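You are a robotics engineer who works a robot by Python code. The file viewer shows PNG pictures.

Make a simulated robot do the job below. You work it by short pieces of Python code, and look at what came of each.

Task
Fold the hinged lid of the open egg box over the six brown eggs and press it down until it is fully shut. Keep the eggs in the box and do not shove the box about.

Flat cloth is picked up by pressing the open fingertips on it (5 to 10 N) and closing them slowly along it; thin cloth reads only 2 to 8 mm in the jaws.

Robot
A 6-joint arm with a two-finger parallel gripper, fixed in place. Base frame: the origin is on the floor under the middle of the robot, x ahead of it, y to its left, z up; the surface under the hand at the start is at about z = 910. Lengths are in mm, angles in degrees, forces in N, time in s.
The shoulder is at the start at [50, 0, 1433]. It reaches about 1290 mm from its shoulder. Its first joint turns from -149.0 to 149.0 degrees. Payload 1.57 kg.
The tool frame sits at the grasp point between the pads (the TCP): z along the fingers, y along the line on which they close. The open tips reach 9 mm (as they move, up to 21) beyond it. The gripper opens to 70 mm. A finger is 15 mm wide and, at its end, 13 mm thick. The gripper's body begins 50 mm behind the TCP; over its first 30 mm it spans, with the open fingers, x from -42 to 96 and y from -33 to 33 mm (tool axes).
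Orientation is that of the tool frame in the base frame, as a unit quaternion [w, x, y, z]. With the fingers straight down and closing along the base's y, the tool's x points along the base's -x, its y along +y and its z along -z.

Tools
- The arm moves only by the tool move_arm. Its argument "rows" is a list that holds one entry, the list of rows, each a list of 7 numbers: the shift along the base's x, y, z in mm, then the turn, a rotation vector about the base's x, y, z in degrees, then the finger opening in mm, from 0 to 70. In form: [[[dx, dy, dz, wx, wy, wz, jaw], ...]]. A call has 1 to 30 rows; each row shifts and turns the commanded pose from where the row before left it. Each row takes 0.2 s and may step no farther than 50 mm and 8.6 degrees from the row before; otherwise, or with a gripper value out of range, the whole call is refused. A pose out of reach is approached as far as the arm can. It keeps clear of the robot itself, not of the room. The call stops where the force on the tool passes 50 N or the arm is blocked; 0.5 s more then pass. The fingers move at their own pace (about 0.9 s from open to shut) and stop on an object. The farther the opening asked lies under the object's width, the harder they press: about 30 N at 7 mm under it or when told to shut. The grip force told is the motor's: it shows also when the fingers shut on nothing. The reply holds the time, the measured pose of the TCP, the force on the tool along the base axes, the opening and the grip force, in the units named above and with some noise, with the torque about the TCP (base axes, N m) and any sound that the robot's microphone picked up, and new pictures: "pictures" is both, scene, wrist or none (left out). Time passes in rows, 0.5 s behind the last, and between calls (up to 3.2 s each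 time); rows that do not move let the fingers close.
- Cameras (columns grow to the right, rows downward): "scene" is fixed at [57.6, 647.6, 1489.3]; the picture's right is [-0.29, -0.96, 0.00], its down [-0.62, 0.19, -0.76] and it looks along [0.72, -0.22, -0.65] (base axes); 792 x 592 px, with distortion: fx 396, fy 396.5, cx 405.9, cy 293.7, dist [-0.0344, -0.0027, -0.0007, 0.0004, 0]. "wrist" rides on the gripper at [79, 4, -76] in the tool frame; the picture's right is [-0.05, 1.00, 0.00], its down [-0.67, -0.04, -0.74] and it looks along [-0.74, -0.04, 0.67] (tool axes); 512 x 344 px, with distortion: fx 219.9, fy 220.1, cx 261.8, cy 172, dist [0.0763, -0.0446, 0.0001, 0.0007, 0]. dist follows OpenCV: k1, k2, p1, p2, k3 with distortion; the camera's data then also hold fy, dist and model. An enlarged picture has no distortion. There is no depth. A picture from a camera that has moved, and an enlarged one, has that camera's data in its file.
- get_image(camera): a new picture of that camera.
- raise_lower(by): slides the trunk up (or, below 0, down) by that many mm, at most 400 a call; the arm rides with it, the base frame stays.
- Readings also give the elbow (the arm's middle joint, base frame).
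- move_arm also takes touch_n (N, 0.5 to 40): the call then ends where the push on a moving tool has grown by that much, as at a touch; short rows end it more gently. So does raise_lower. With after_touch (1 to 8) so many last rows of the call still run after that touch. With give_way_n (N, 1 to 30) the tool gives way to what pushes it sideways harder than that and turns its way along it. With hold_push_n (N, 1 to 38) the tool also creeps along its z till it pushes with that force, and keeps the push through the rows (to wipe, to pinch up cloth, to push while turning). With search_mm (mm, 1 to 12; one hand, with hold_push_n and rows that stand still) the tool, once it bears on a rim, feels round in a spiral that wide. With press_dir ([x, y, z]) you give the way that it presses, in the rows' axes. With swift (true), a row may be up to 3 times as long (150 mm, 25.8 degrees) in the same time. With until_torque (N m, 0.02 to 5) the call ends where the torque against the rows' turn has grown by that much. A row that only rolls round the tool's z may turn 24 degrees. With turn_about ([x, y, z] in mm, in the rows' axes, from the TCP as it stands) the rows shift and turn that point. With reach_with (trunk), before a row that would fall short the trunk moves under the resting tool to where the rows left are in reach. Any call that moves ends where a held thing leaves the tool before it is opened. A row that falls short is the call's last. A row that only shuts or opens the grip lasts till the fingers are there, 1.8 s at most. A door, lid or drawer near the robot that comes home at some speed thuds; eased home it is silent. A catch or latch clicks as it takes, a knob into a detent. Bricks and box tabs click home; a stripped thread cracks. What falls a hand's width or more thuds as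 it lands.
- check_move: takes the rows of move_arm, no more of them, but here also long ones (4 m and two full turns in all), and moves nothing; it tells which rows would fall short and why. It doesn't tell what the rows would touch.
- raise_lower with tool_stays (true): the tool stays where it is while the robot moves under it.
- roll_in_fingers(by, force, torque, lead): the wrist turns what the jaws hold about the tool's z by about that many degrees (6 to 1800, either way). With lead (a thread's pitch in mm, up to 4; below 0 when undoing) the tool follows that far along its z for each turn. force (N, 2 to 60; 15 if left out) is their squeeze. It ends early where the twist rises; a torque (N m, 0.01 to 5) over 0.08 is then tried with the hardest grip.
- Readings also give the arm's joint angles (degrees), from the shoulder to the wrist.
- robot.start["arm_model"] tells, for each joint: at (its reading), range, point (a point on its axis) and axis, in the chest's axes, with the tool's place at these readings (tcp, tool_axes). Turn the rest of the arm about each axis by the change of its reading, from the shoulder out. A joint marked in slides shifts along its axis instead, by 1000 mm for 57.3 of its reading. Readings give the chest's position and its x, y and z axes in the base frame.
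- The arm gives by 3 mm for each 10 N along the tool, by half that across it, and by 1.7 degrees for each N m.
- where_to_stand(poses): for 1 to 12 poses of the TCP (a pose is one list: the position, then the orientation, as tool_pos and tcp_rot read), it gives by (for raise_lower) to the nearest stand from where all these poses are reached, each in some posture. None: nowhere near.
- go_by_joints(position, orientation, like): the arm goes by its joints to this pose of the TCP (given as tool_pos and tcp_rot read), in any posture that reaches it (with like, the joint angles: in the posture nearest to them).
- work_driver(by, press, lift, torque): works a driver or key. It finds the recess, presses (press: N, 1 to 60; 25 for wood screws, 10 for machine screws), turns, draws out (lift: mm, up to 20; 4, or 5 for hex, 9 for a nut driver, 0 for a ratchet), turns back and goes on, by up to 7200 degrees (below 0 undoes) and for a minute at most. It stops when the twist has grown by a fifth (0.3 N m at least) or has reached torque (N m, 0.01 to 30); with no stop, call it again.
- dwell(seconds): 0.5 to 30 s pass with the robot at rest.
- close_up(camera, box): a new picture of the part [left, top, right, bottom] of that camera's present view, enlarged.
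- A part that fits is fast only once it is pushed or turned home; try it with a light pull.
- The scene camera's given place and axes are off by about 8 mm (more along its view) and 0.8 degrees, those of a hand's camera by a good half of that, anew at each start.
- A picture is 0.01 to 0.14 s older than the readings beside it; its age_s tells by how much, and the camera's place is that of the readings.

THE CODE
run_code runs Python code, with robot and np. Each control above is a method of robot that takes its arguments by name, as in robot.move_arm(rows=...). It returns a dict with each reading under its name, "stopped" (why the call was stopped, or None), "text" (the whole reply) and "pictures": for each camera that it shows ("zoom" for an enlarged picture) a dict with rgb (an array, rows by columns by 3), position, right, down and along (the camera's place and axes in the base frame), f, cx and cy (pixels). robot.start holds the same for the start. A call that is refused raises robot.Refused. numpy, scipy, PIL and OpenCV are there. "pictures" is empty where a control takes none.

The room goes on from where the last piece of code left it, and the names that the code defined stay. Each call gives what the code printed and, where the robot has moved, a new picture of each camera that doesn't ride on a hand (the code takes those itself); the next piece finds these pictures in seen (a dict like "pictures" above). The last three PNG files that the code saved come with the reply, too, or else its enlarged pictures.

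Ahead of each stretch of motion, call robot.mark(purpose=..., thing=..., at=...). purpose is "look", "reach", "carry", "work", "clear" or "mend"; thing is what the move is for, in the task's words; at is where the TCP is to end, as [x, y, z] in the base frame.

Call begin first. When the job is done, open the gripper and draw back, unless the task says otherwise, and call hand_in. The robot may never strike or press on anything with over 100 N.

Request:
begin()

```text
The code runs in /workdir/runs/start0.
clock: 0.0
tool_pos: [640.0, 443.1, 1246.6]
tcp_rot: [-0.001, 0.0, 1.0, 0.0]
wrist_force: [-0.5, 0.4, 0.5]
moment: [0.01, 0.03, 0.02]
width: 69.9
grasp_force: 0.1
joint angles: [-36.9, 0.0, 7.7, 7.1, 0.0, -90.0, 36.9]
elbow: [559.9, 381.4, 1432.1]
trunk travel left (down, up): [-928.0, 42.0]
chest position: [-0.0, -0.1, 1431.4]
chest axes: [[1.0, -0.0002, -0.0001], [0.0002, 1.0, -0.0001], [0.0001, 0.0001, 1.0]]
at 0 s; pictures: scene
```

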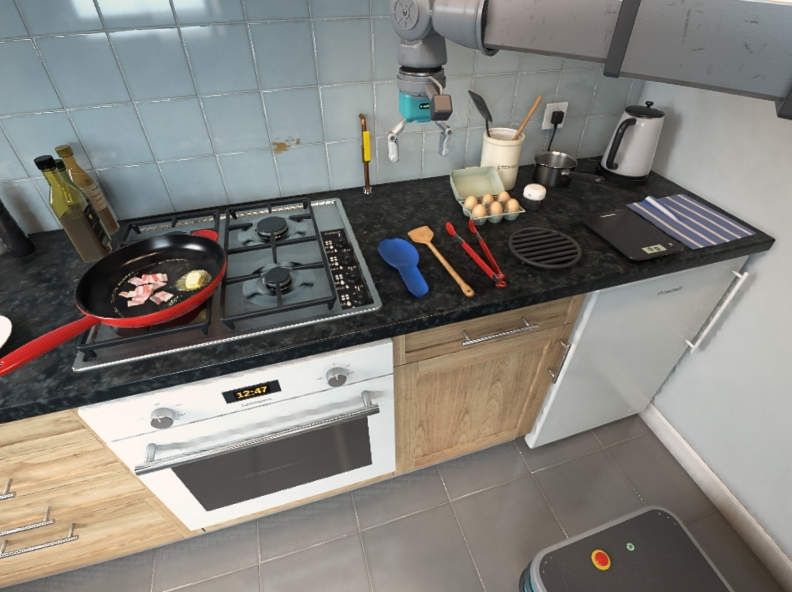

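```python
from PIL import Image
import cv2
print(robot.start.keys())
print(robot.start['arm_model'])
z=robot.close_up(camera='scene',box=[430,140,562,239])
zp=z['pictures']['zoom']; print({k:v for k,v in zp.items() if k!='rgb'}, zp['rgb'].shape)
Image.fromarray(zp['rgb']).save('z0.png')
w=robot.get_image(camera='wrist'); wp0=w['pictures']['wrist']; print({k:v for k,v in wp0.items() if k!='rgb'})
Image.fromarray(wp0['rgb']).resize((1024,688)).save('w0.png')
```

```text
dict_keys(['stopped', 'text', 'clock', 'tool_pos', 'tcp_rot', 'wrist_force', 'moment', 'width', 'grasp_force', 'joint angles', 'elbow', 'trunk travel left (down, up)', 'chest position', 'chest axes', 'pictures', 'arm_model'])
{'at': [-36.9, 0.0, 7.68, 7.12, 0.0, -90.0, 36.9], 'range': [[-147.0, 147.0], [0.0, 0.0], [0.0, 18.0], [0.0, 18.0], [-164.0, 164.0], [-115.0, 115.0], [-172.0, 172.0]], 'point': [[49.9, -0.1, -109.8], [49.9, -0.1, 0.2], [444.9, 296.5, 0.2], [560.3, 383.1, 0.2], [560.3, 383.1, 0.2], [640.3, 443.1, 0.2], [640.3, 443.1, -64.8]], 'axis': [[0.0001, 0.0001, -1.0], [0.0, 0.0, 0.0], [0.7997, 0.6004, 0.0001], [0.7997, 0.6004, 0.0001], [0.7997, 0.6004, 0.0001], [0.6004, -0.7997, 0.0], [0.0001, 0.0, -1.0]], 'slides': [False, False, True, True, False, False, False], 'tcp': [640.3, 443.1, -185.9], 'tool_axes': [[-1.0, 0.0001, -0.0001], [0.0002, 1.0, 0.0], [0.0001, 0.0, -1.0]]}
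{'position': array([  57.6,  647.6, 1489.3]), 'right': array([-0.2932, -0.956 ,  0.    ]), 'down': array([-0.6241,  0.1914, -0.7575]), 'along': array([ 0.7242, -0.2221, -0.6528]), 'f': 2320.8, 'cx': -136.5, 'cy': 908.0, 'age_s': 0.046} (588, 792, 3)
{'position': array([ 562.3,  447.2, 1322.6]), 'right': array([5.520e-02, 9.985e-01, 3.000e-04]), 'down': array([ 0.6657, -0.037 ,  0.7453]), 'along': array([ 0.7442, -0.0409, -0.6667]), 'f': 219.9, 'cx': 261.8, 'cy': 172.0, 'fy': 220.1, 'dist': array([ 0.0763, -0.0446,  0.0001,  0.0007,  0.    ]), 'model': 'radial', 'age_s': 0.027}
at 0 s; pictures: z0.png, w0.png
```

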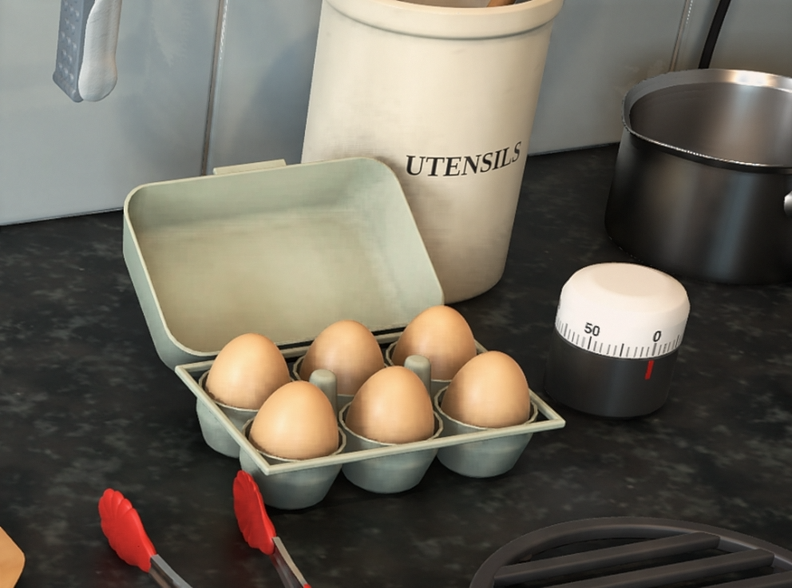

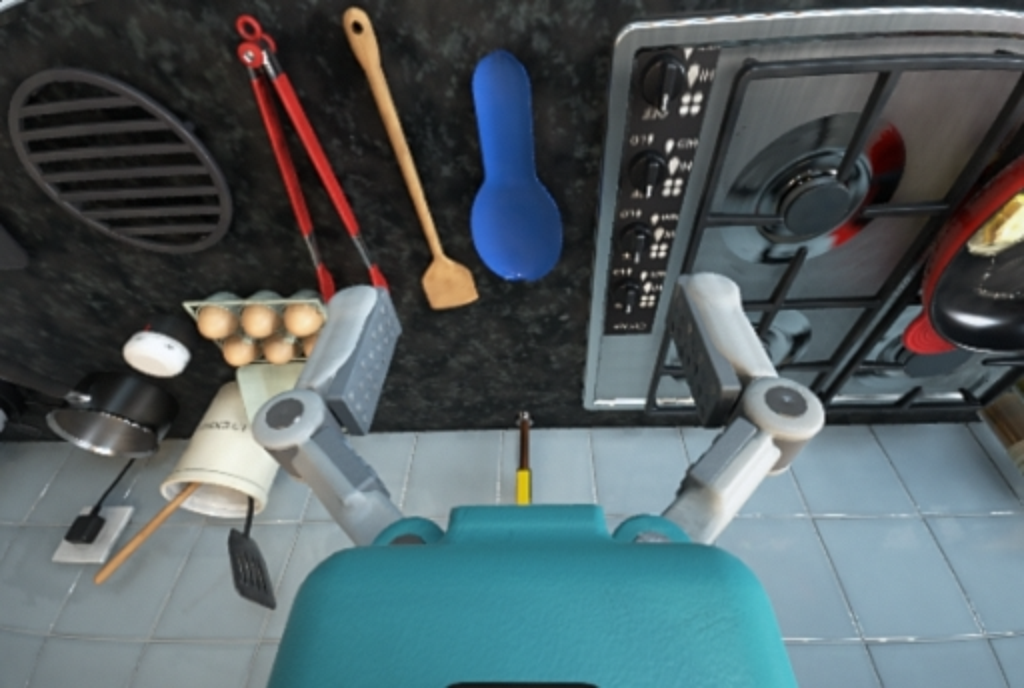

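```python
z=robot.close_up(camera='wrist',box=[70,130,200,218])
wz0=z['pictures']['zoom']; print({k:v for k,v in wz0.items() if k!='rgb'}, wz0['rgb'].shape)
Image.fromarray(wz0['rgb']).resize((wz0['rgb'].shape[1]*2,wz0['rgb'].shape[0]*2),Image.LANCZOS).save('wz0.png')
z=robot.close_up(camera='wrist',box=[20,140,270,308])
wz1=z['pictures']['zoom']; print({k:v for k,v in wz1.items() if k!='rgb'}, wz1['rgb'].shape)
Image.fromarray(wz1['rgb']).resize((wz1['rgb'].shape[1]*2,wz1['rgb'].shape[0]*2),Image.LANCZOS).save('wz1.png')
z=robot.close_up(camera='scene',box=[340,30,620,240])
zp1=z['pictures']['zoom']; print({k:v for k,v in zp1.items() if k!='rgb'}, zp1['rgb'].shape)
Image.fromarray(zp1['rgb']).save('z1.png')
```

```text
{'position': array([ 562.3,  447.2, 1322.6]), 'right': array([5.520e-02, 9.985e-01, 3.000e-04]), 'down': array([ 0.6657, -0.037 ,  0.7453]), 'along': array([ 0.7442, -0.0409, -0.6667]), 'f': 871.6, 'cx': 746.5, 'cy': 164.9, 'age_s': 0.027} (346, 512, 3)
{'position': array([ 562.3,  447.2, 1322.6]), 'right': array([5.520e-02, 9.985e-01, 3.000e-04]), 'down': array([ 0.6657, -0.037 ,  0.7453]), 'along': array([ 0.7442, -0.0409, -0.6667]), 'f': 453.8, 'cx': 495.1, 'cy': 66.6, 'age_s': 0.027} (346, 512, 3)
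{'position': array([  57.6,  647.6, 1489.3]), 'right': array([-0.2932, -0.956 ,  0.    ]), 'down': array([-0.6241,  0.1914, -0.7575]), 'along': array([ 0.7242, -0.2221, -0.6528]), 'f': 1073.9, 'cx': 188.7, 'cy': 733.1, 'age_s': 0.046} (588, 792, 3)
at 0 s; pictures: wz0.png, wz1.png, z1.png
```

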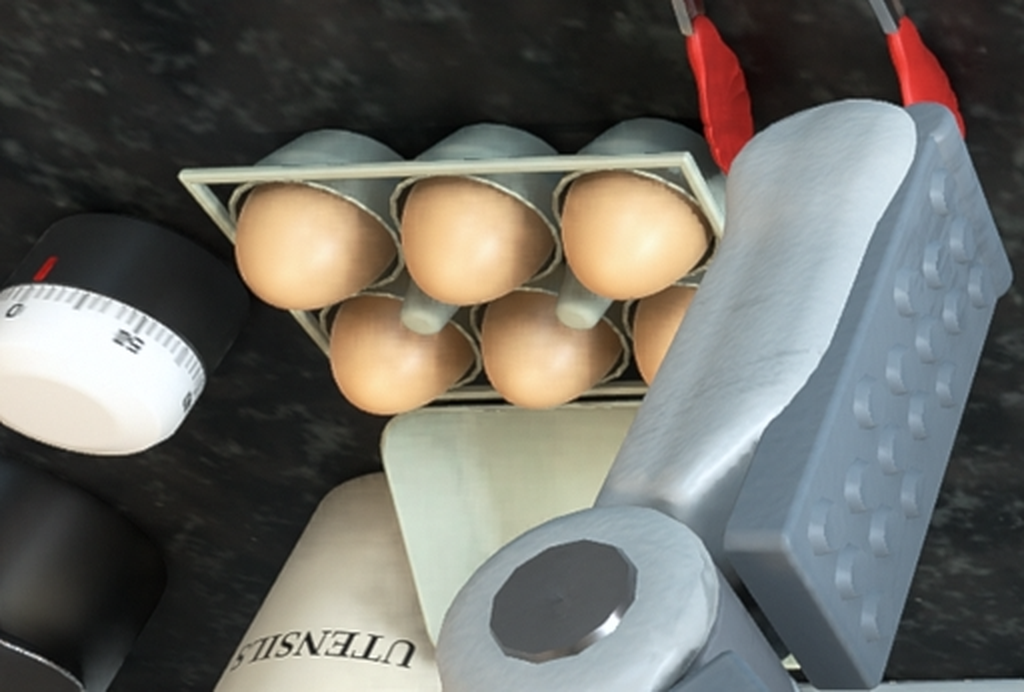

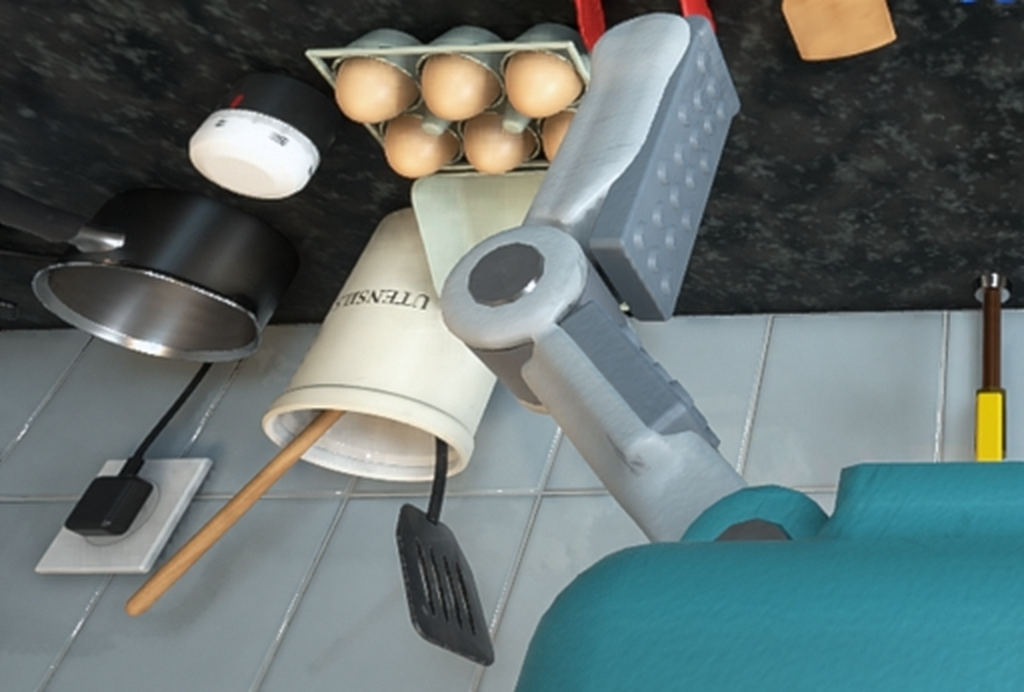

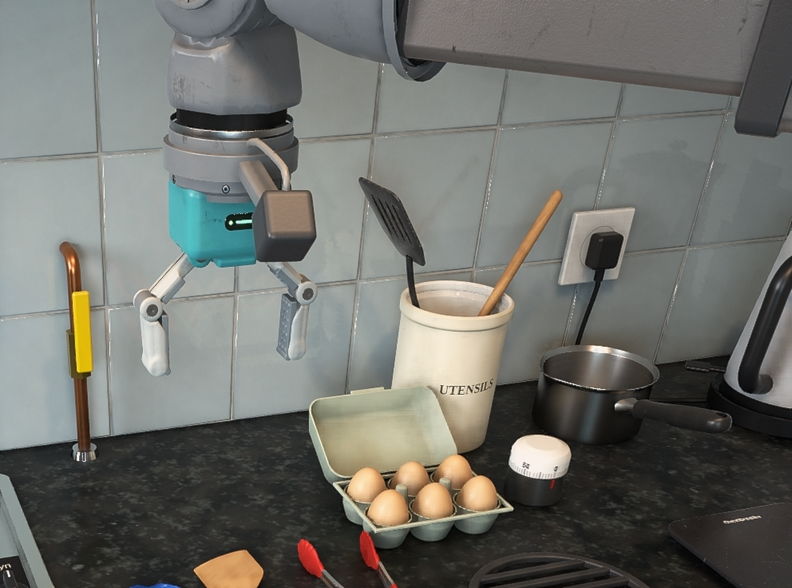

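```python
def ray(p,u,v):
    if 'dist' in p:
        K=np.array([[p['f'],0,p['cx']],[0,p.get('fy',p['f']),p['cy']],[0,0,1]])
        x,y=cv2.undistortPoints(np.array([[[u,v]]],float),K,np.array(p['dist'],float))[0,0]
    else:
        x,y=(u-p['cx'])/p['f'],(v-p['cy'])/p['f']
    d=np.array(p['along'])+x*np.array(p['right'])+y*np.array(p['down'])
    return np.array(p['position'],float),d/np.linalg.norm(d)
def tri(*rs):
    A=np.zeros((3,3));b=np.zeros(3)
    for o,d in rs:
        M=np.eye(3)-np.outer(d,d);A+=M;b+=M@o
    X=np.linalg.solve(A,b)
    return X.round(1),[round(np.linalg.norm(np.cross(X-o,d)),1) for o,d in rs]
def onz(r,z):
    o,d=r;return (o+d*(z-o[2])/d[2]).round(1)
def proj(p,X):
    X=np.atleast_2d(np.array(X,float))-np.array(p['position'])
    c=np.stack([X@np.array(p['right']),X@np.array(p['down']),X@np.array(p['along'])],1)
    K=np.array([[p['f'],0,p['cx']],[0,p.get('fy',p['f']),p['cy']],[0,0,1]])
    return cv2.projectPoints(c,np.zeros(3),np.zeros(3),K,np.array(p.get('dist',np.zeros(5)),float))[0][:,0]
print('front right',tri(ray(zp,565,423),ray(wz0,180/2,174/2)))
print('front left',tri(ray(zp,268,470),ray(wz0,688/2,156/2)))
print('post L',tri(ray(zp,323,373),ray(wz0,578/2,317/2)))
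print('post R',tri(ray(zp,417,359),ray(wz0,423/2,322/2)))
print('spoon tip',tri(ray(zp1,558,193),ray(wz1,131/2,611/2)))
print('spat tip',tri(ray(zp1,361,178),ray(wz1,491/2,664/2)))
print('spat neck',tri(ray(zp1,409,259),ray(wz1,433/2,520/2)))
print('timer red',tri(ray(zp,650,368),ray(wz0,45/2,268/2)))
print('pipe base',tri(ray(zp1,84,453),ray(wz1,991/2,288/2)))
print('U',tri(ray(zp,414,165),ray(wz0,398/2,655/2)))
for zz in (940,945,950):
  print(zz,[onz(ray(zp,*q),zz) for q in [(565,423),(268,470),(176,368)]])
print([onz(ray(zp1,*q),910) for q in [(0,450),(300,412),(520,383)]])
```

```text
front right (array([883. ,  53.6, 956.6]), [np.float64(0.3), np.float64(0.3)])
front left (array([884.1, 202.5, 956.8]), [np.float64(1.1), np.float64(1.1)])
post L (array([928.5, 157. , 975.6]), [np.float64(1.0), np.float64(1.0)])
post R (array([928.7, 109.1, 975.1]), [np.float64(0.5), np.float64(0.5)])
spoon tip (array([1109.6,  -79.7, 1181.3]), [np.float64(2.8), np.float64(2.8)])
spat tip (array([1114.7,  143.5, 1210. ]), [np.float64(3.6), np.float64(3.6)])
spat neck (array([1065.6,  108.2, 1146.8]), [np.float64(0.9), np.float64(0.9)])
timer red (array([919.9, -13.6, 955.4]), [np.float64(0.3), np.float64(0.3)])
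pipe base (array([1249.7,  412.3,  893.5]), [np.float64(3.5), np.float64(3.5)])
U (array([1043.4,   58.3, 1017. ]), [np.float64(1.2), np.float64(1.2)])
940 [array([908.5,  35.5, 940. ]), array([909.7, 189.9, 940. ]), array([1014.2,  191.9,  940. ])]
945 [array([900.7,  41. , 945. ]), array([901.9, 194. , 945. ]), array([1005.5,  196. ,  945. ])]
950 [array([893. ,  46.6, 950. ]), array([894.2, 198.2, 950. ]), array([996.8, 200.2, 950. ])]
[array([1259.7,  513.9,  910. ]), array([1254. ,  133.4,  910. ]), array([1252.6, -179.5,  910. ])]
at 0 s; pictures: none, as the robot has not moved
```

```python
def ony(r,y):
    o,d=r;return (o+d*(y-o[1])/d[1]).round(1)
for zz in (945,950,956):
  c=[onz(ray(zp,*q),zz) for q in [(565,421),(268,468),(176,367)]]
  yl=c[2][1];yc=(c[0][1]+c[1][1])/2+2
  print(zz,c)
  print(' tab top',ony(ray(zp,250,164),yc),'rim top mid',ony(ray(zp,252,173),yc))
  print(' left rim',[ony(ray(zp,*q),yl) for q in [(127,215),(165,325)]])
  print(' left back edge',[ony(ray(zp,*q),yl-4) for q in [(123,245),(158,355)]])
# crock
for zz in (1060,1070,1080,1090):
  print(zz,[onz(ray(zp1,*q),zz) for q in [(400,299),(515,305),(457,281),(457,320)]])
  print('   ',[onz(ray(wz1,q[0]/2,q[1]/2),zz) for q in [(263,420),(474,452),(400,481),(340,398)]])
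print('crock bottom',[onz(ray(zp,*q),910) for q in [(450,302),(485,292),(505,275)]], [onz(ray(wz0,q[0]/2,q[1]/2),910) for q in [(380,473),(335,490)]])
z=robot.close_up(camera='scene',box=[445,160,511,209])
zp2=z['pictures']['zoom'];Image.fromarray(zp2['rgb']).save('z2.png')
z=robot.close_up(camera='scene',box=[330,0,560,172])
zp3=z['pictures']['zoom'];Image.fromarray(zp3['rgb']).save('z3.png')
```

```text
945 [array([902.5,  40.1, 945. ]), array([903.6, 193.3, 945. ]), array([1006.5,  195.6,  945. ])]
 tab top [1103.6  118.7  999.5] rim top mid [1100.2  118.7  996.1]
 left rim [array([1080.1,  195.6,  992.1]), array([1023.6,  195.6,  959.2])]
 left back edge [array([1091.3,  191.6,  970.6]), array([1037.2,  191.6,  935.7])]
950 [array([894.7,  45.6, 950. ]), array([895.8, 197.5, 950. ]), array([997.8, 199.8, 950. ])]
 tab top [1094.   123.5 1004. ] rim top mid [1090.6  123.5 1000.6]
 left rim [array([1070.6,  199.8,  996.7]), array([1014.7,  199.8,  964.1])]
 left back edge [array([1081.7,  195.8,  975.4]), array([1028.2,  195.8,  940.8])]
956 [array([885.4,  52.3, 956. ]), array([886.5, 202.5, 956. ]), array([987.3, 204.8, 956. ])]
 tab top [1082.4  129.4 1009.4] rim top mid [1079.1  129.4 1006. ]
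 left rim [array([1059.3,  204.8, 1002.2]), array([1004. ,  204.8,  970. ])]
 left back edge [array([1070.4,  200.8,  981.1]), array([1017.4,  200.8,  946.8])]
1060 [array([1195.6,   43.7, 1060. ]), array([1139.2,  -73. , 1060. ]), array([1232.3,  -48.6, 1060. ]), array([1116. ,   12.6, 1060. ])]
    [array([1116.4,  -71.8, 1060. ]), array([1176. ,   44.1, 1060. ]), array([1225.8,  -37.9, 1060. ]), array([ 1.0875e+03, -9.0000e-01,  1.0600e+03])]
1070 [array([1169.1,   57.8, 1070. ]), array([1114. ,  -56.2, 1070. ]), array([1205. ,  -32.4, 1070. ]), array([1091.3,   27.4, 1070. ])]
    [array([1095.3,  -52. , 1070. ]), array([1152.6,   59.5, 1070. ]), array([1200.5,  -19.4, 1070. ]), array([1067.5,   16.1, 1070. ])]
1080 [array([1142.6,   71.8, 1080. ]), array([1088.8,  -39.4, 1080. ]), array([1177.6,  -16.2, 1080. ]), array([1066.7,   42.2, 1080. ])]
    [array([1074.2,  -32.2, 1080. ]), array([1129.2,   74.8, 1080. ]), array([ 1.1753e+03, -1.0000e+00,  1.0800e+03]), array([1047.5,   33.2, 1080. ])]
1090 [array([1116.1,   85.9, 1090. ]), array([1063.6,  -22.6, 1090. ]), array([1150.2,    0. , 1090. ]), array([1042.,   57., 1090.])]
    [array([1053.1,  -12.5, 1090. ]), array([1105.9,   90.2, 1090. ]), array([1150. ,   17.5, 1090. ]), array([1027.5,   50.3, 1090. ])]
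crock bottom [array([1092.8,   -6.4,  910. ]), array([1098. ,  -30.7,  910. ]), array([1113.6,  -51.6,  910. ])] [array([1082.5,  -17. ,  910. ]), array([1092.3,  -40.7,  910. ])]
at 0 s; pictures: z2.png, z3.png
```

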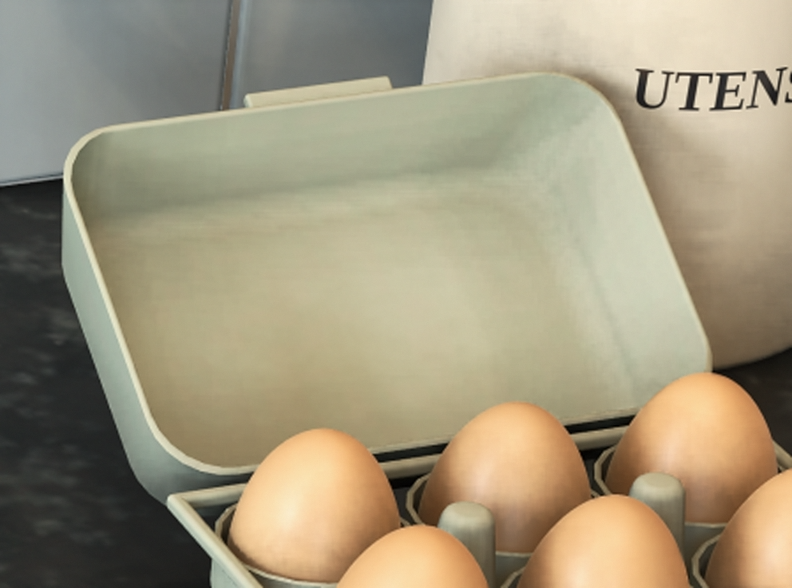

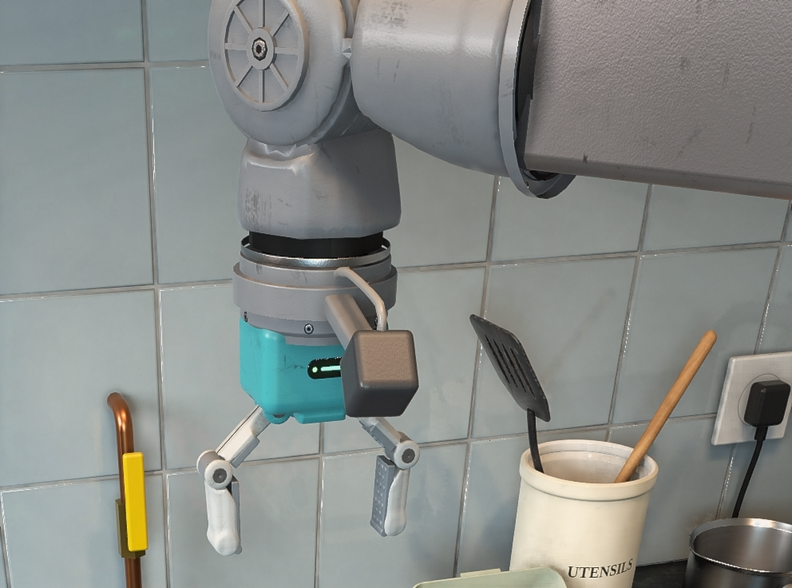

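```python
from scipy.spatial.transform import Rotation as Rot
def Rq(q): return Rot.from_quat([q[1],q[2],q[3],q[0]])
def qR(R):
    q=R.as_quat();return [q[3],q[0],q[1],q[2]]
R0=Rq([0,0,1,0])
R1=Rot.from_rotvec([-50,0,0],degrees=True)*R0
print(R1.as_matrix().round(2))
r=robot.check_move(rows=[[[220,-90,-110,-25,0,0,0],[210,-90,-130,-25,0,0,0],[0,-60,-55,0,0,0,0]]]);print(r['text'])
r=robot.check_move(rows=[[[0,0,-40,0,0,0,0]]*5]);print(r['text'])
print(robot.where_to_stand(poses=[[1075,200,950]+qR(R1),[1000,190,1060]+qR(R1),[910,128,1005]+qR(R0)])['text'])
```

```text
[[-1.    0.    0.  ]
 [ 0.    0.64 -0.77]
 [-0.   -0.77 -0.64]]
would fall short: row 1, 2, 3 (row 1: the arm can't take that pose from this posture; short by 259.0 mm and 25.0 degrees; no clear posture reaches the last pose from here; with reach_with the robot looks for a place from which the rows are in reach)
would fall short: row 1, 2, 3, 4, 5 (row 1: the arm can't take that pose from this posture; short by 39.0 mm and 0.0 degrees; the last pose is in reach with the trunk moved by -200.0 mm; with reach_with the robot looks for a place from which the rows are in reach)
by: None
at 0 s; pictures: scene
```

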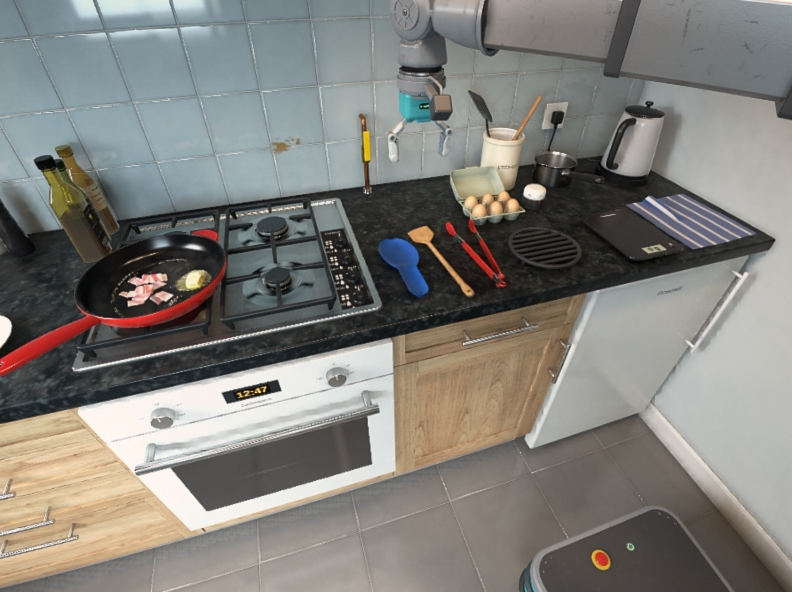

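```python
for dz in (-3,-10,-20,10):
    print(dz,robot.check_move(rows=[[[0,0,dz,0,0,0,70]]])['text'])
L=185.9
def tiltrows(a0,a1,n,dx=0,dy=0):
    rows=[]
    A=np.linspace(a0,a1,n+1)
    for i in range(n):
        rows.append([dx/n,dy/n,-L*(np.cos(np.radians(A[i+1]))-np.cos(np.radians(A[i]))),-(A[i+1]-A[i]),0,0,0])
    return rows
print(robot.check_move(rows=[tiltrows(0,50,12,430,-200)])['text'])
print(robot.check_move(rows=[tiltrows(0,50,12,430,-200)+tiltrows(50,85,6,-60,-50)])['text'])
for P,R in (([1075,200,950],R1),([1000,190,1060],R1),([910,128,1005],R0)):
    print(robot.where_to_stand(poses=[P+qR(R)])['text'])
print([m for m in dir(robot) if not m.startswith('_')])
```

```text
-3 every row is in reach
-10 would fall short: row 1 (row 1: the arm can't take that pose from this posture; short by 10.0 mm and 0.0 degrees; no clear posture reaches the last pose from here; with reach_with the robot looks for a place from which the rows are in reach)
-20 would fall short: row 1 (row 1: the arm can't take that pose from this posture; short by 20.0 mm and 0.0 degrees; no clear posture reaches the last pose from here; with reach_with the robot looks for a place from which the rows are in reach)
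10 would fall short: row 1 (row 1: the arm can't take that pose from this posture; short by 10.0 mm and 0.0 degrees; no clear posture reaches the last pose from here; with reach_with the robot looks for a place from which the rows are in reach)
every row is in reach
every row is in reach
by: None
by: None
by: None
['Refused', 'start']
at 0 s; pictures: scene
```

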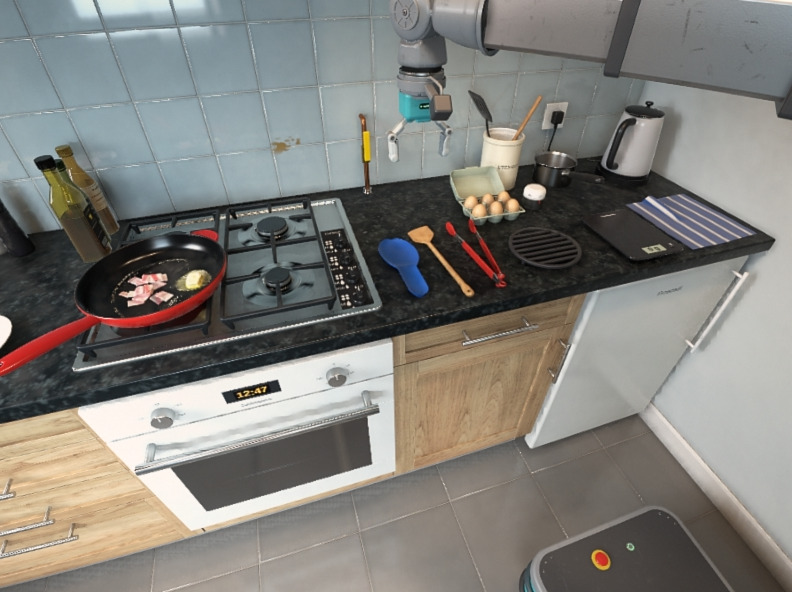

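```python
robot.mark(purpose='reach',thing='lid of the egg box',at=[640,443,1017])
r=robot.raise_lower(by=-230);print(r['text'])
def save(p,name,s=2):
    im=Image.fromarray(p['rgb']);im.resize((im.width*s,im.height*s),Image.LANCZOS).save(name)
w1=robot.get_image(camera='wrist')['pictures']['wrist'];save(w1,'w1.png')
```

```text
clock: 2.9
tool_pos: [641.8, 442.8, 1016.7]
tcp_rot: [-0.001, 0.0, 1.0, 0.0]
wrist_force: [0.4, -0.6, -0.4]
moment: [-0.01, 0.04, 0.0]
width: 69.9
grasp_force: 0.1
joint angles: [-36.9, 0.0, 7.7, 7.1, 0.0, -90.0, 36.9]
elbow: [561.4, 383.4, 1203.9]
trunk travel left (down, up): [-698.0, 272.0]
chest position: [0.5, 0.5, 1201.9]
chest axes: [[1.0, -0.0002, -0.0002], [0.0002, 1.0, -0.0001], [0.0002, 0.0001, 1.0]]
at 3 s; pictures: scene, w1.png
```

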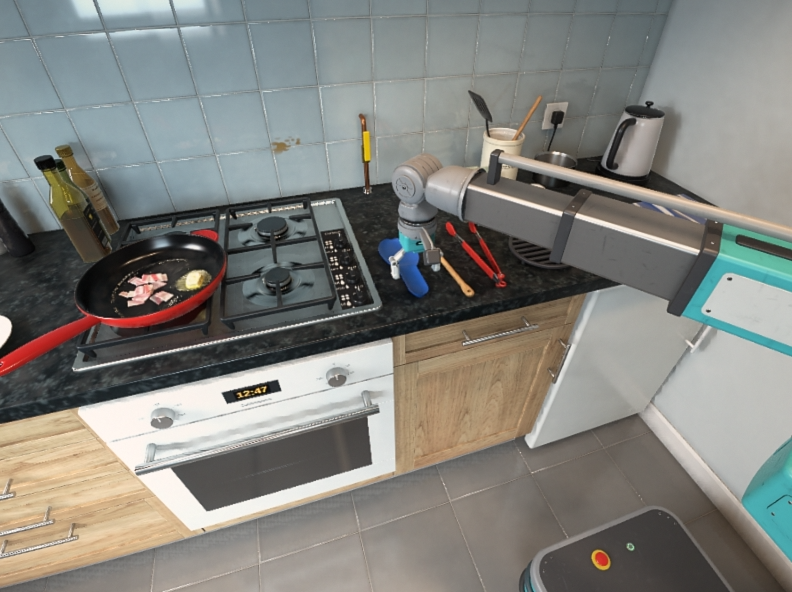

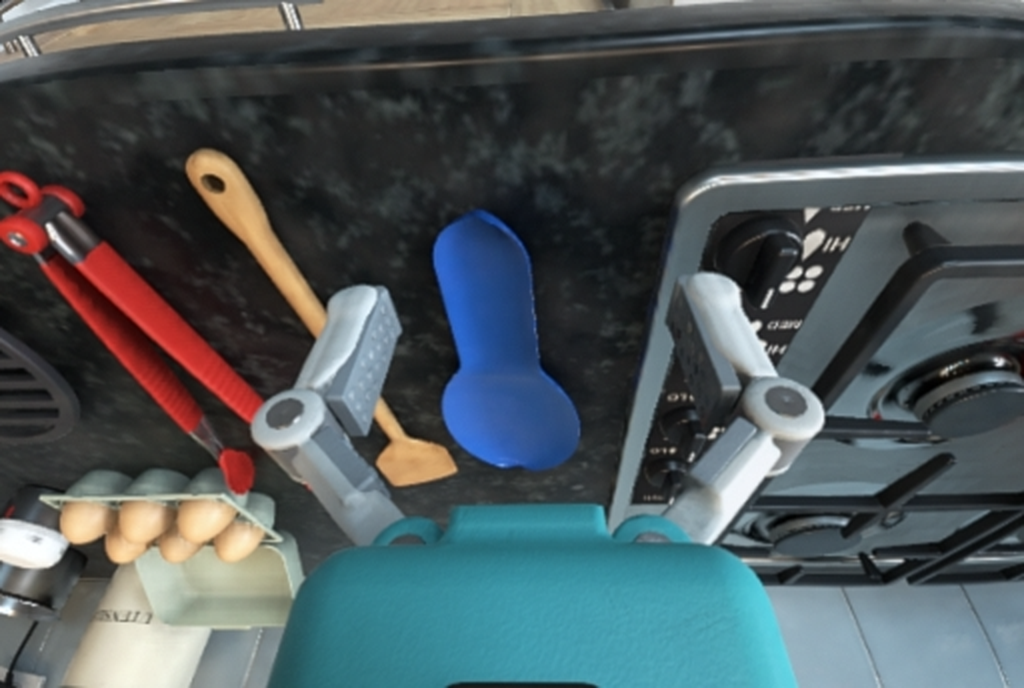

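```python
wz2=robot.close_up(camera='wrist',box=[10,222,170,330])['pictures']['zoom'];save(wz2,'wz2.png')
```

```text
at 3 s; pictures: wz2.png
```

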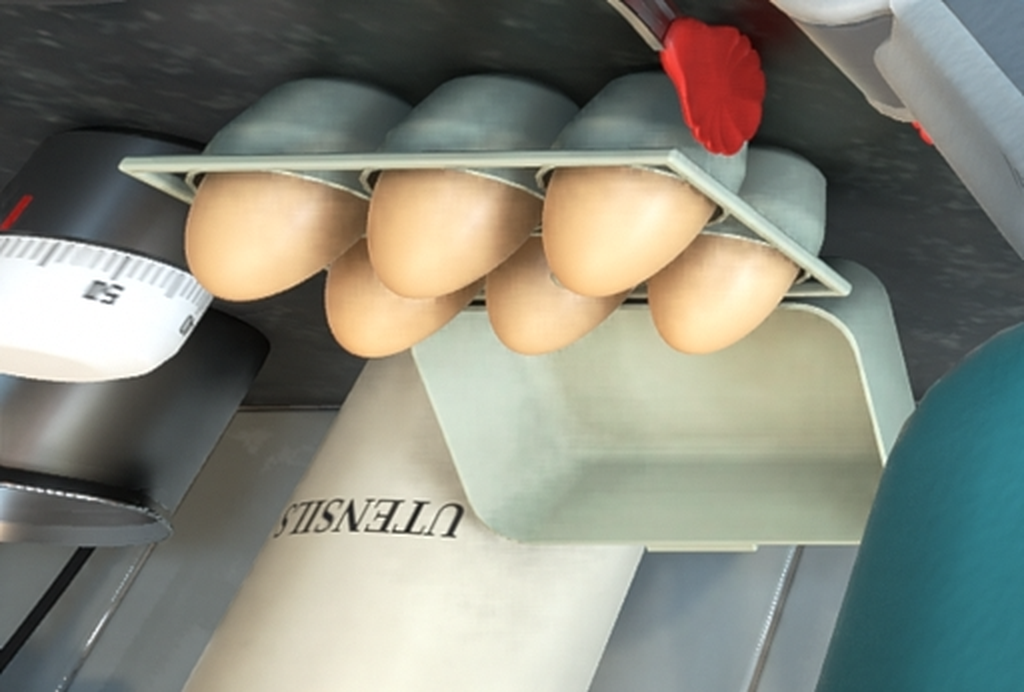

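```python
h=lambda p,u,v: ray(p,u/2-.25,v/2-.25)
print('FR ww',tri(h(wz2,119,168),h(wz0,179,177)),' all',tri(h(wz2,119,168),h(wz0,179,177),ray(zp,565,421)))
print('FL ww',tri(h(wz2,670,160),h(wz0,686,159)),' all',tri(h(wz2,670,160),h(wz0,686,159),ray(zp,268,468)))
print('BL',tri(h(wz2,848,296),ray(zp,176,367)))
print('tabL',tri(h(wz2,757,550),ray(zp2,246,96)),'tabR',tri(h(wz2,648,550),ray(zp2,388,77)))
print('U',tri(h(wz2,445,520),ray(zp,414,165)),tri(h(wz2,445,520),h(wz0,398,655)))
print('hole',tri(h(w1,213,183),h(wp0,357,27)))
print('spatula corners',tri(h(w1,457,472),h(wp0,478,298)),tri(h(w1,394,486),h(wp0,434,309)))
```

```text
FR ww (array([896.2,  35.4, 941.8]), [np.float64(1.2), np.float64(1.2)])  all (array([891.2,  44.2, 947.9]), [np.float64(4.3), np.float64(1.0), np.float64(4.2)])
FL ww (array([896.9, 189.6, 942.6]), [np.float64(1.3), np.float64(1.3)])  all (array([893.4, 194.7, 947.5]), [np.float64(4.1), np.float64(0.7), np.float64(4.4)])
BL (array([999.1, 194.6, 946.1]), [np.float64(4.5), np.float64(4.5)])
tabL (array([1100.6,  134.7,  998.1]), [np.float64(5.3), np.float64(5.3)]) tabR (array([1098. ,   96.7,  998.8]), [np.float64(5.5), np.float64(5.5)])
U (array([1081.2,   30.6,  993.1]), [np.float64(6.0), np.float64(6.0)]) (array([1089.7,   18.4,  988. ]), [np.float64(1.2), np.float64(1.2)])
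hole (array([648.3, 317. , 921.1]), [np.float64(1.1), np.float64(1.1)])
spatula corners (array([930.5, 368. , 911.5]), [np.float64(1.2), np.float64(1.2)]) (array([938.8, 311.1, 919.2]), [np.float64(1.9), np.float64(1.9)])
at 3 s; pictures: none, as the robot has not moved
```

```python
def path_rows(pts,jaw=0):
    # pts: list of (x,y,tilt), first is the present one; wrist centre stays level
    rows=[]
    for a,b in zip(pts[:-1],pts[1:]):
        rows.append([float(b[0]-a[0]),float(b[1]-a[1]),float(-L*(np.cos(np.radians(b[2]))-np.cos(np.radians(a[2])))),float(-(b[2]-a[2])),0,0,jaw])
    return rows
def ease(a,b,n):
    a=np.array(a,float);b=np.array(b,float);t=np.linspace(0,1,n+1);s=t*t*(3-2*t)
    return [a+(b-a)*k for k in s]
rows=path_rows(ease([641,443,0],[1090,250,52],17))
c=robot.check_move(rows=[rows])['text'];print(c)
if 'every row' in c:
    robot.mark(purpose='reach',thing='lid of the egg box',at=[1090,250,1088])
    r=robot.move_arm(rows=[rows],pictures='wrist');print(r['text'])
    w2=robot.get_image(camera='wrist')['pictures']['wrist'];save(w2,'w2.png')
```

```text
every row is in reach
clock: 6.7
tool_pos: [1088.9, 251.8, 1088.8]
tcp_rot: [-0.002, 0.002, 0.899, -0.438]
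wrist_force: [0.8, 0.1, -0.5]
moment: [-0.02, 0.0, -0.01]
width: 0.2
grasp_force: 24.8
joint angles: [-20.9, 0.0, 18.2, 18.0, -50.0, -106.5, 13.3]
elbow: [998.0, 361.8, 1201.9]
joints allow a turn about the tool's z of: [150.0, -180.0]
trunk travel left (down, up): [-698.0, 272.0]
chest position: [0.6, -0.6, 1204.1]
chest axes: [[1.0, -0.0002, -0.0002], [0.0002, 1.0, 0.0], [0.0002, 0.0, 1.0]]
at 7 s; pictures: scene, w2.png
```

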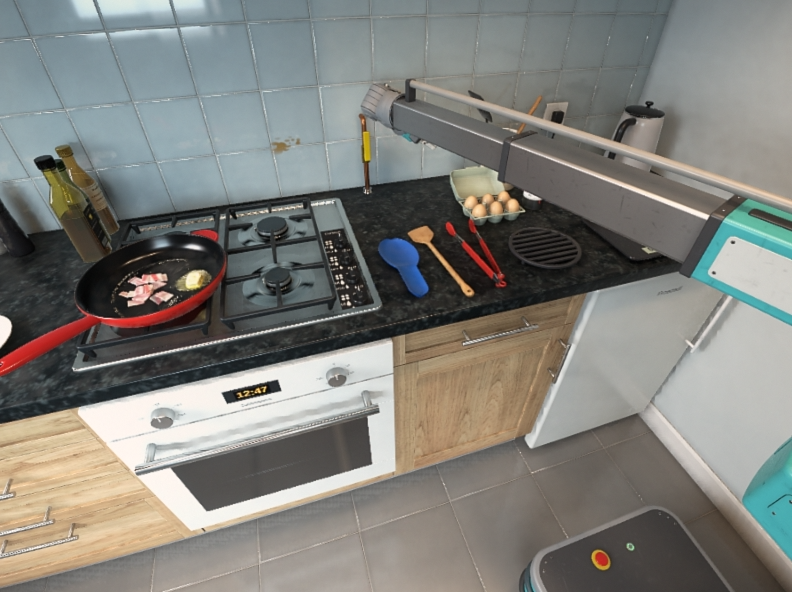

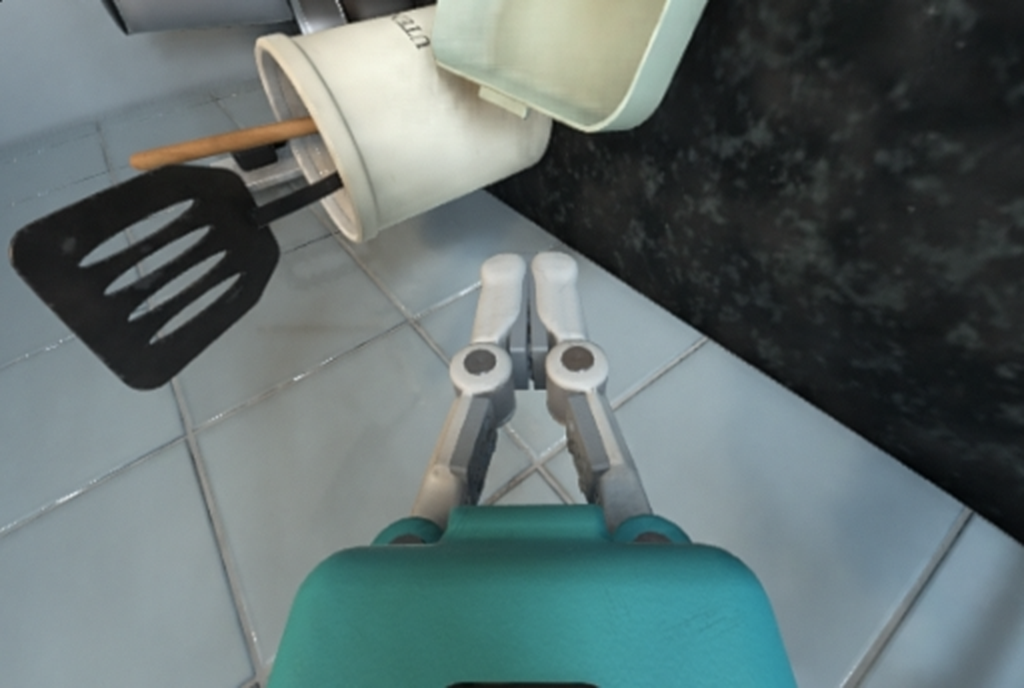

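```python
wz3=robot.close_up(camera='wrist',box=[200,0,370,114])['pictures']['zoom'];save(wz3,'wz3.png')
print('tabL',tri(h(w2,522,116),h(wz2,757,550)),'tabR',tri(h(w2,479,96),h(wz2,648,550)))
print('spat neck',tri(h(w2,258,215),h(wz1,433,520)))
print('spat tip a',tri(h(w2,145,390),h(wz1,491,664)),tri(h(w2,145,390),ray(zp1,361,178)))
print('spat tip b',tri(h(w2,12,240),h(wz1,420,635)),tri(h(w2,12,240),ray(zp1,392,193)))
print('spoon',tri(h(w2,132,162),h(wz1,131,611)))
# finger geometry in tool frame
cam=dict(position=[79,4,-76],right=[-.0552,.9985,0],down=[-.666,-.037,-.745],along=[-.744,-.041,.667],f=219.9,fy=220.1,cx=261.8,cy=172,dist=wp0['dist'])
for q,x in (((503,254),6),((556,252),6),((577,265),6),((576,357),9),((608,368),8),((650,510),7)):
    o,d=h(cam,*q);print(q,(o+d*(x-o[0])/d[0]).round(1))
def lidpts(H,ang,yc,W=152,D=104,T=28,tp=4,rc=15):
    a=np.radians(ang);u=np.array([-np.cos(a),0,np.sin(a)]);n=np.array([np.sin(a),0,np.cos(a)])
    out=[]
    for t,ins in ((0,0),(T,tp)):
        P=[]
        for cx,cy,a0 in ((D-ins-rc,W/2-ins-rc,0),(ins+rc,W/2-ins-rc,90),(ins+rc,-W/2+ins+rc,180),(D-ins-rc,-W/2+ins+rc,270)):
            for k in np.radians(np.linspace(a0,a0+90,7)):
                P.append(np.array([H[0],yc+cy+rc*np.sin(k),H[1]])+u*(cx+rc*np.cos(k))+n*t)
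        out.append(np.array(P))
    return out
def overlay(p,curves,s=2):
    im=cv2.resize(p['rgb'],None,fx=s,fy=s,interpolation=cv2.INTER_CUBIC).copy()
    for c,col in zip(curves,[(255,0,0),(0,0,255),(0,255,0),(255,255,0)]):
        cv2.polylines(im,[((proj(p,c)+.5)*s).astype(np.int32)],True,col,1,cv2.LINE_AA)
    return im
cs=lidpts((1005,946),151,115)
Image.fromarray(overlay(wz3,cs)).save('o1.png');Image.fromarray(overlay(wz2,cs)).save('o2.png')
```

```text
tabL (array([1095.9,  131.7,  996.9]), [np.float64(0.1), np.float64(0.1)]) tabR (array([1096.9,   91.8,  995.8]), [np.float64(0.8), np.float64(0.8)])
spat neck (array([1131.4,   62.4, 1120.1]), [np.float64(2.1), np.float64(2.1)])
spat tip a (array([1161.3,  113.8, 1196.1]), [np.float64(1.0), np.float64(1.0)]) (array([1159.4,  120.9, 1197.4]), [np.float64(5.0), np.float64(5.0)])
spat tip b (array([1089.9,  107.2, 1194.4]), [np.float64(3.5), np.float64(3.5)]) (array([1088.6,  118.3, 1196. ]), [np.float64(8.7), np.float64(8.7)])
spoon (array([1152.3, -122.9, 1166.2]), [np.float64(0.6), np.float64(0.6)])
(503, 254) [ 6.  -5.8 22.9]
(556, 252) [ 6.   8.7 22.7]
(577, 265) [ 6.  13.9 16.7]
(576, 357) [  9.   10.9 -17.2]
(608, 368) [  8.   17.2 -19.6]
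(650, 510) [  7.   20.2 -48. ]
at 7 s; pictures: wz3.png, o1.png, o2.png
```

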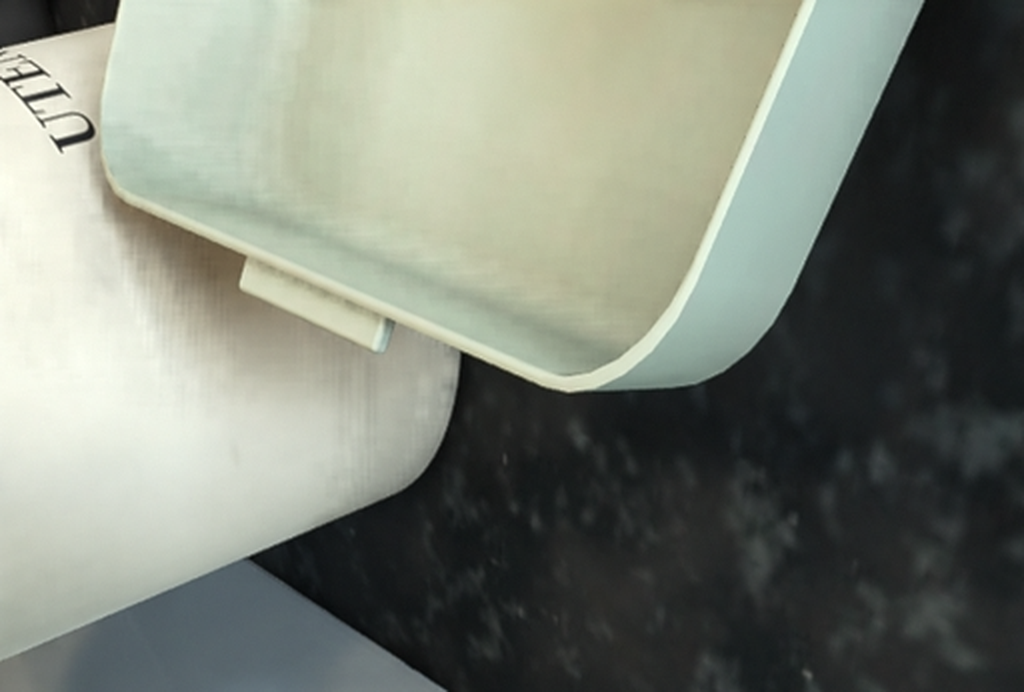

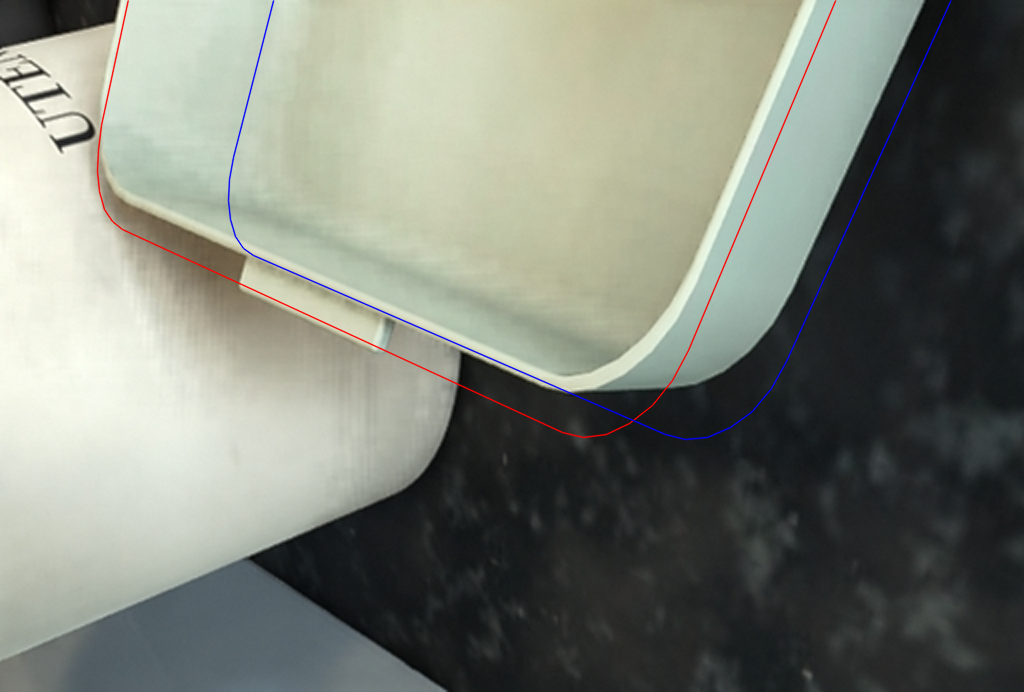

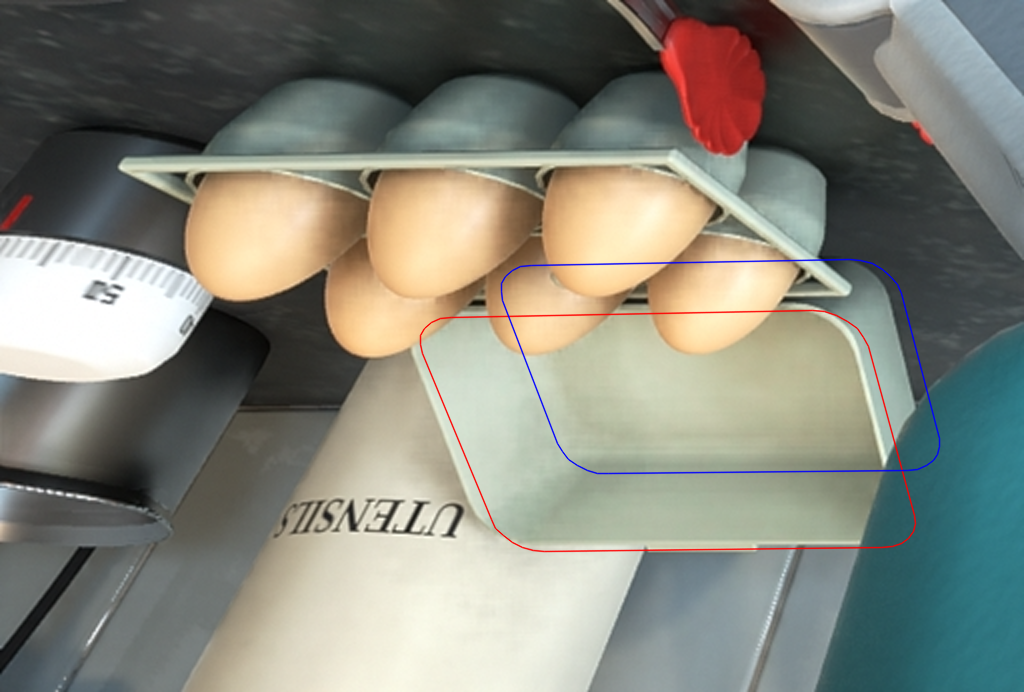

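```python
robot.mark(purpose='reach',thing='lid of the egg box',at=[1089,251,949])
r=robot.raise_lower(by=-140);print(r['text'])
w3=robot.get_image(camera='wrist')['pictures']['wrist'];save(w3,'w3.png')
cs=lidpts((999,946),150,112.5)
Image.fromarray(overlay(w3,cs)).save('o1.png');Image.fromarray(overlay(wz3,cs)).save('o2.png')
```

```text
clock: 8.8
tool_pos: [1089.8, 251.5, 947.4]
tcp_rot: [-0.002, 0.0, 0.898, -0.44]
wrist_force: [-1.0, -0.5, 0.3]
moment: [-0.01, 0.0, -0.05]
width: 0.2
grasp_force: 24.6
joint angles: [-20.9, 0.0, 18.2, 18.1, -50.1, -106.5, 13.3]
elbow: [996.5, 361.0, 1061.5]
trunk travel left (down, up): [-558.0, 412.0]
chest position: [-0.4, 0.3, 1063.5]
chest axes: [[1.0, -0.0001, -0.0001], [0.0001, 1.0, -0.0001], [0.0001, 0.0001, 1.0]]
at 9 s; pictures: scene, w3.png, o1.png, o2.png
```

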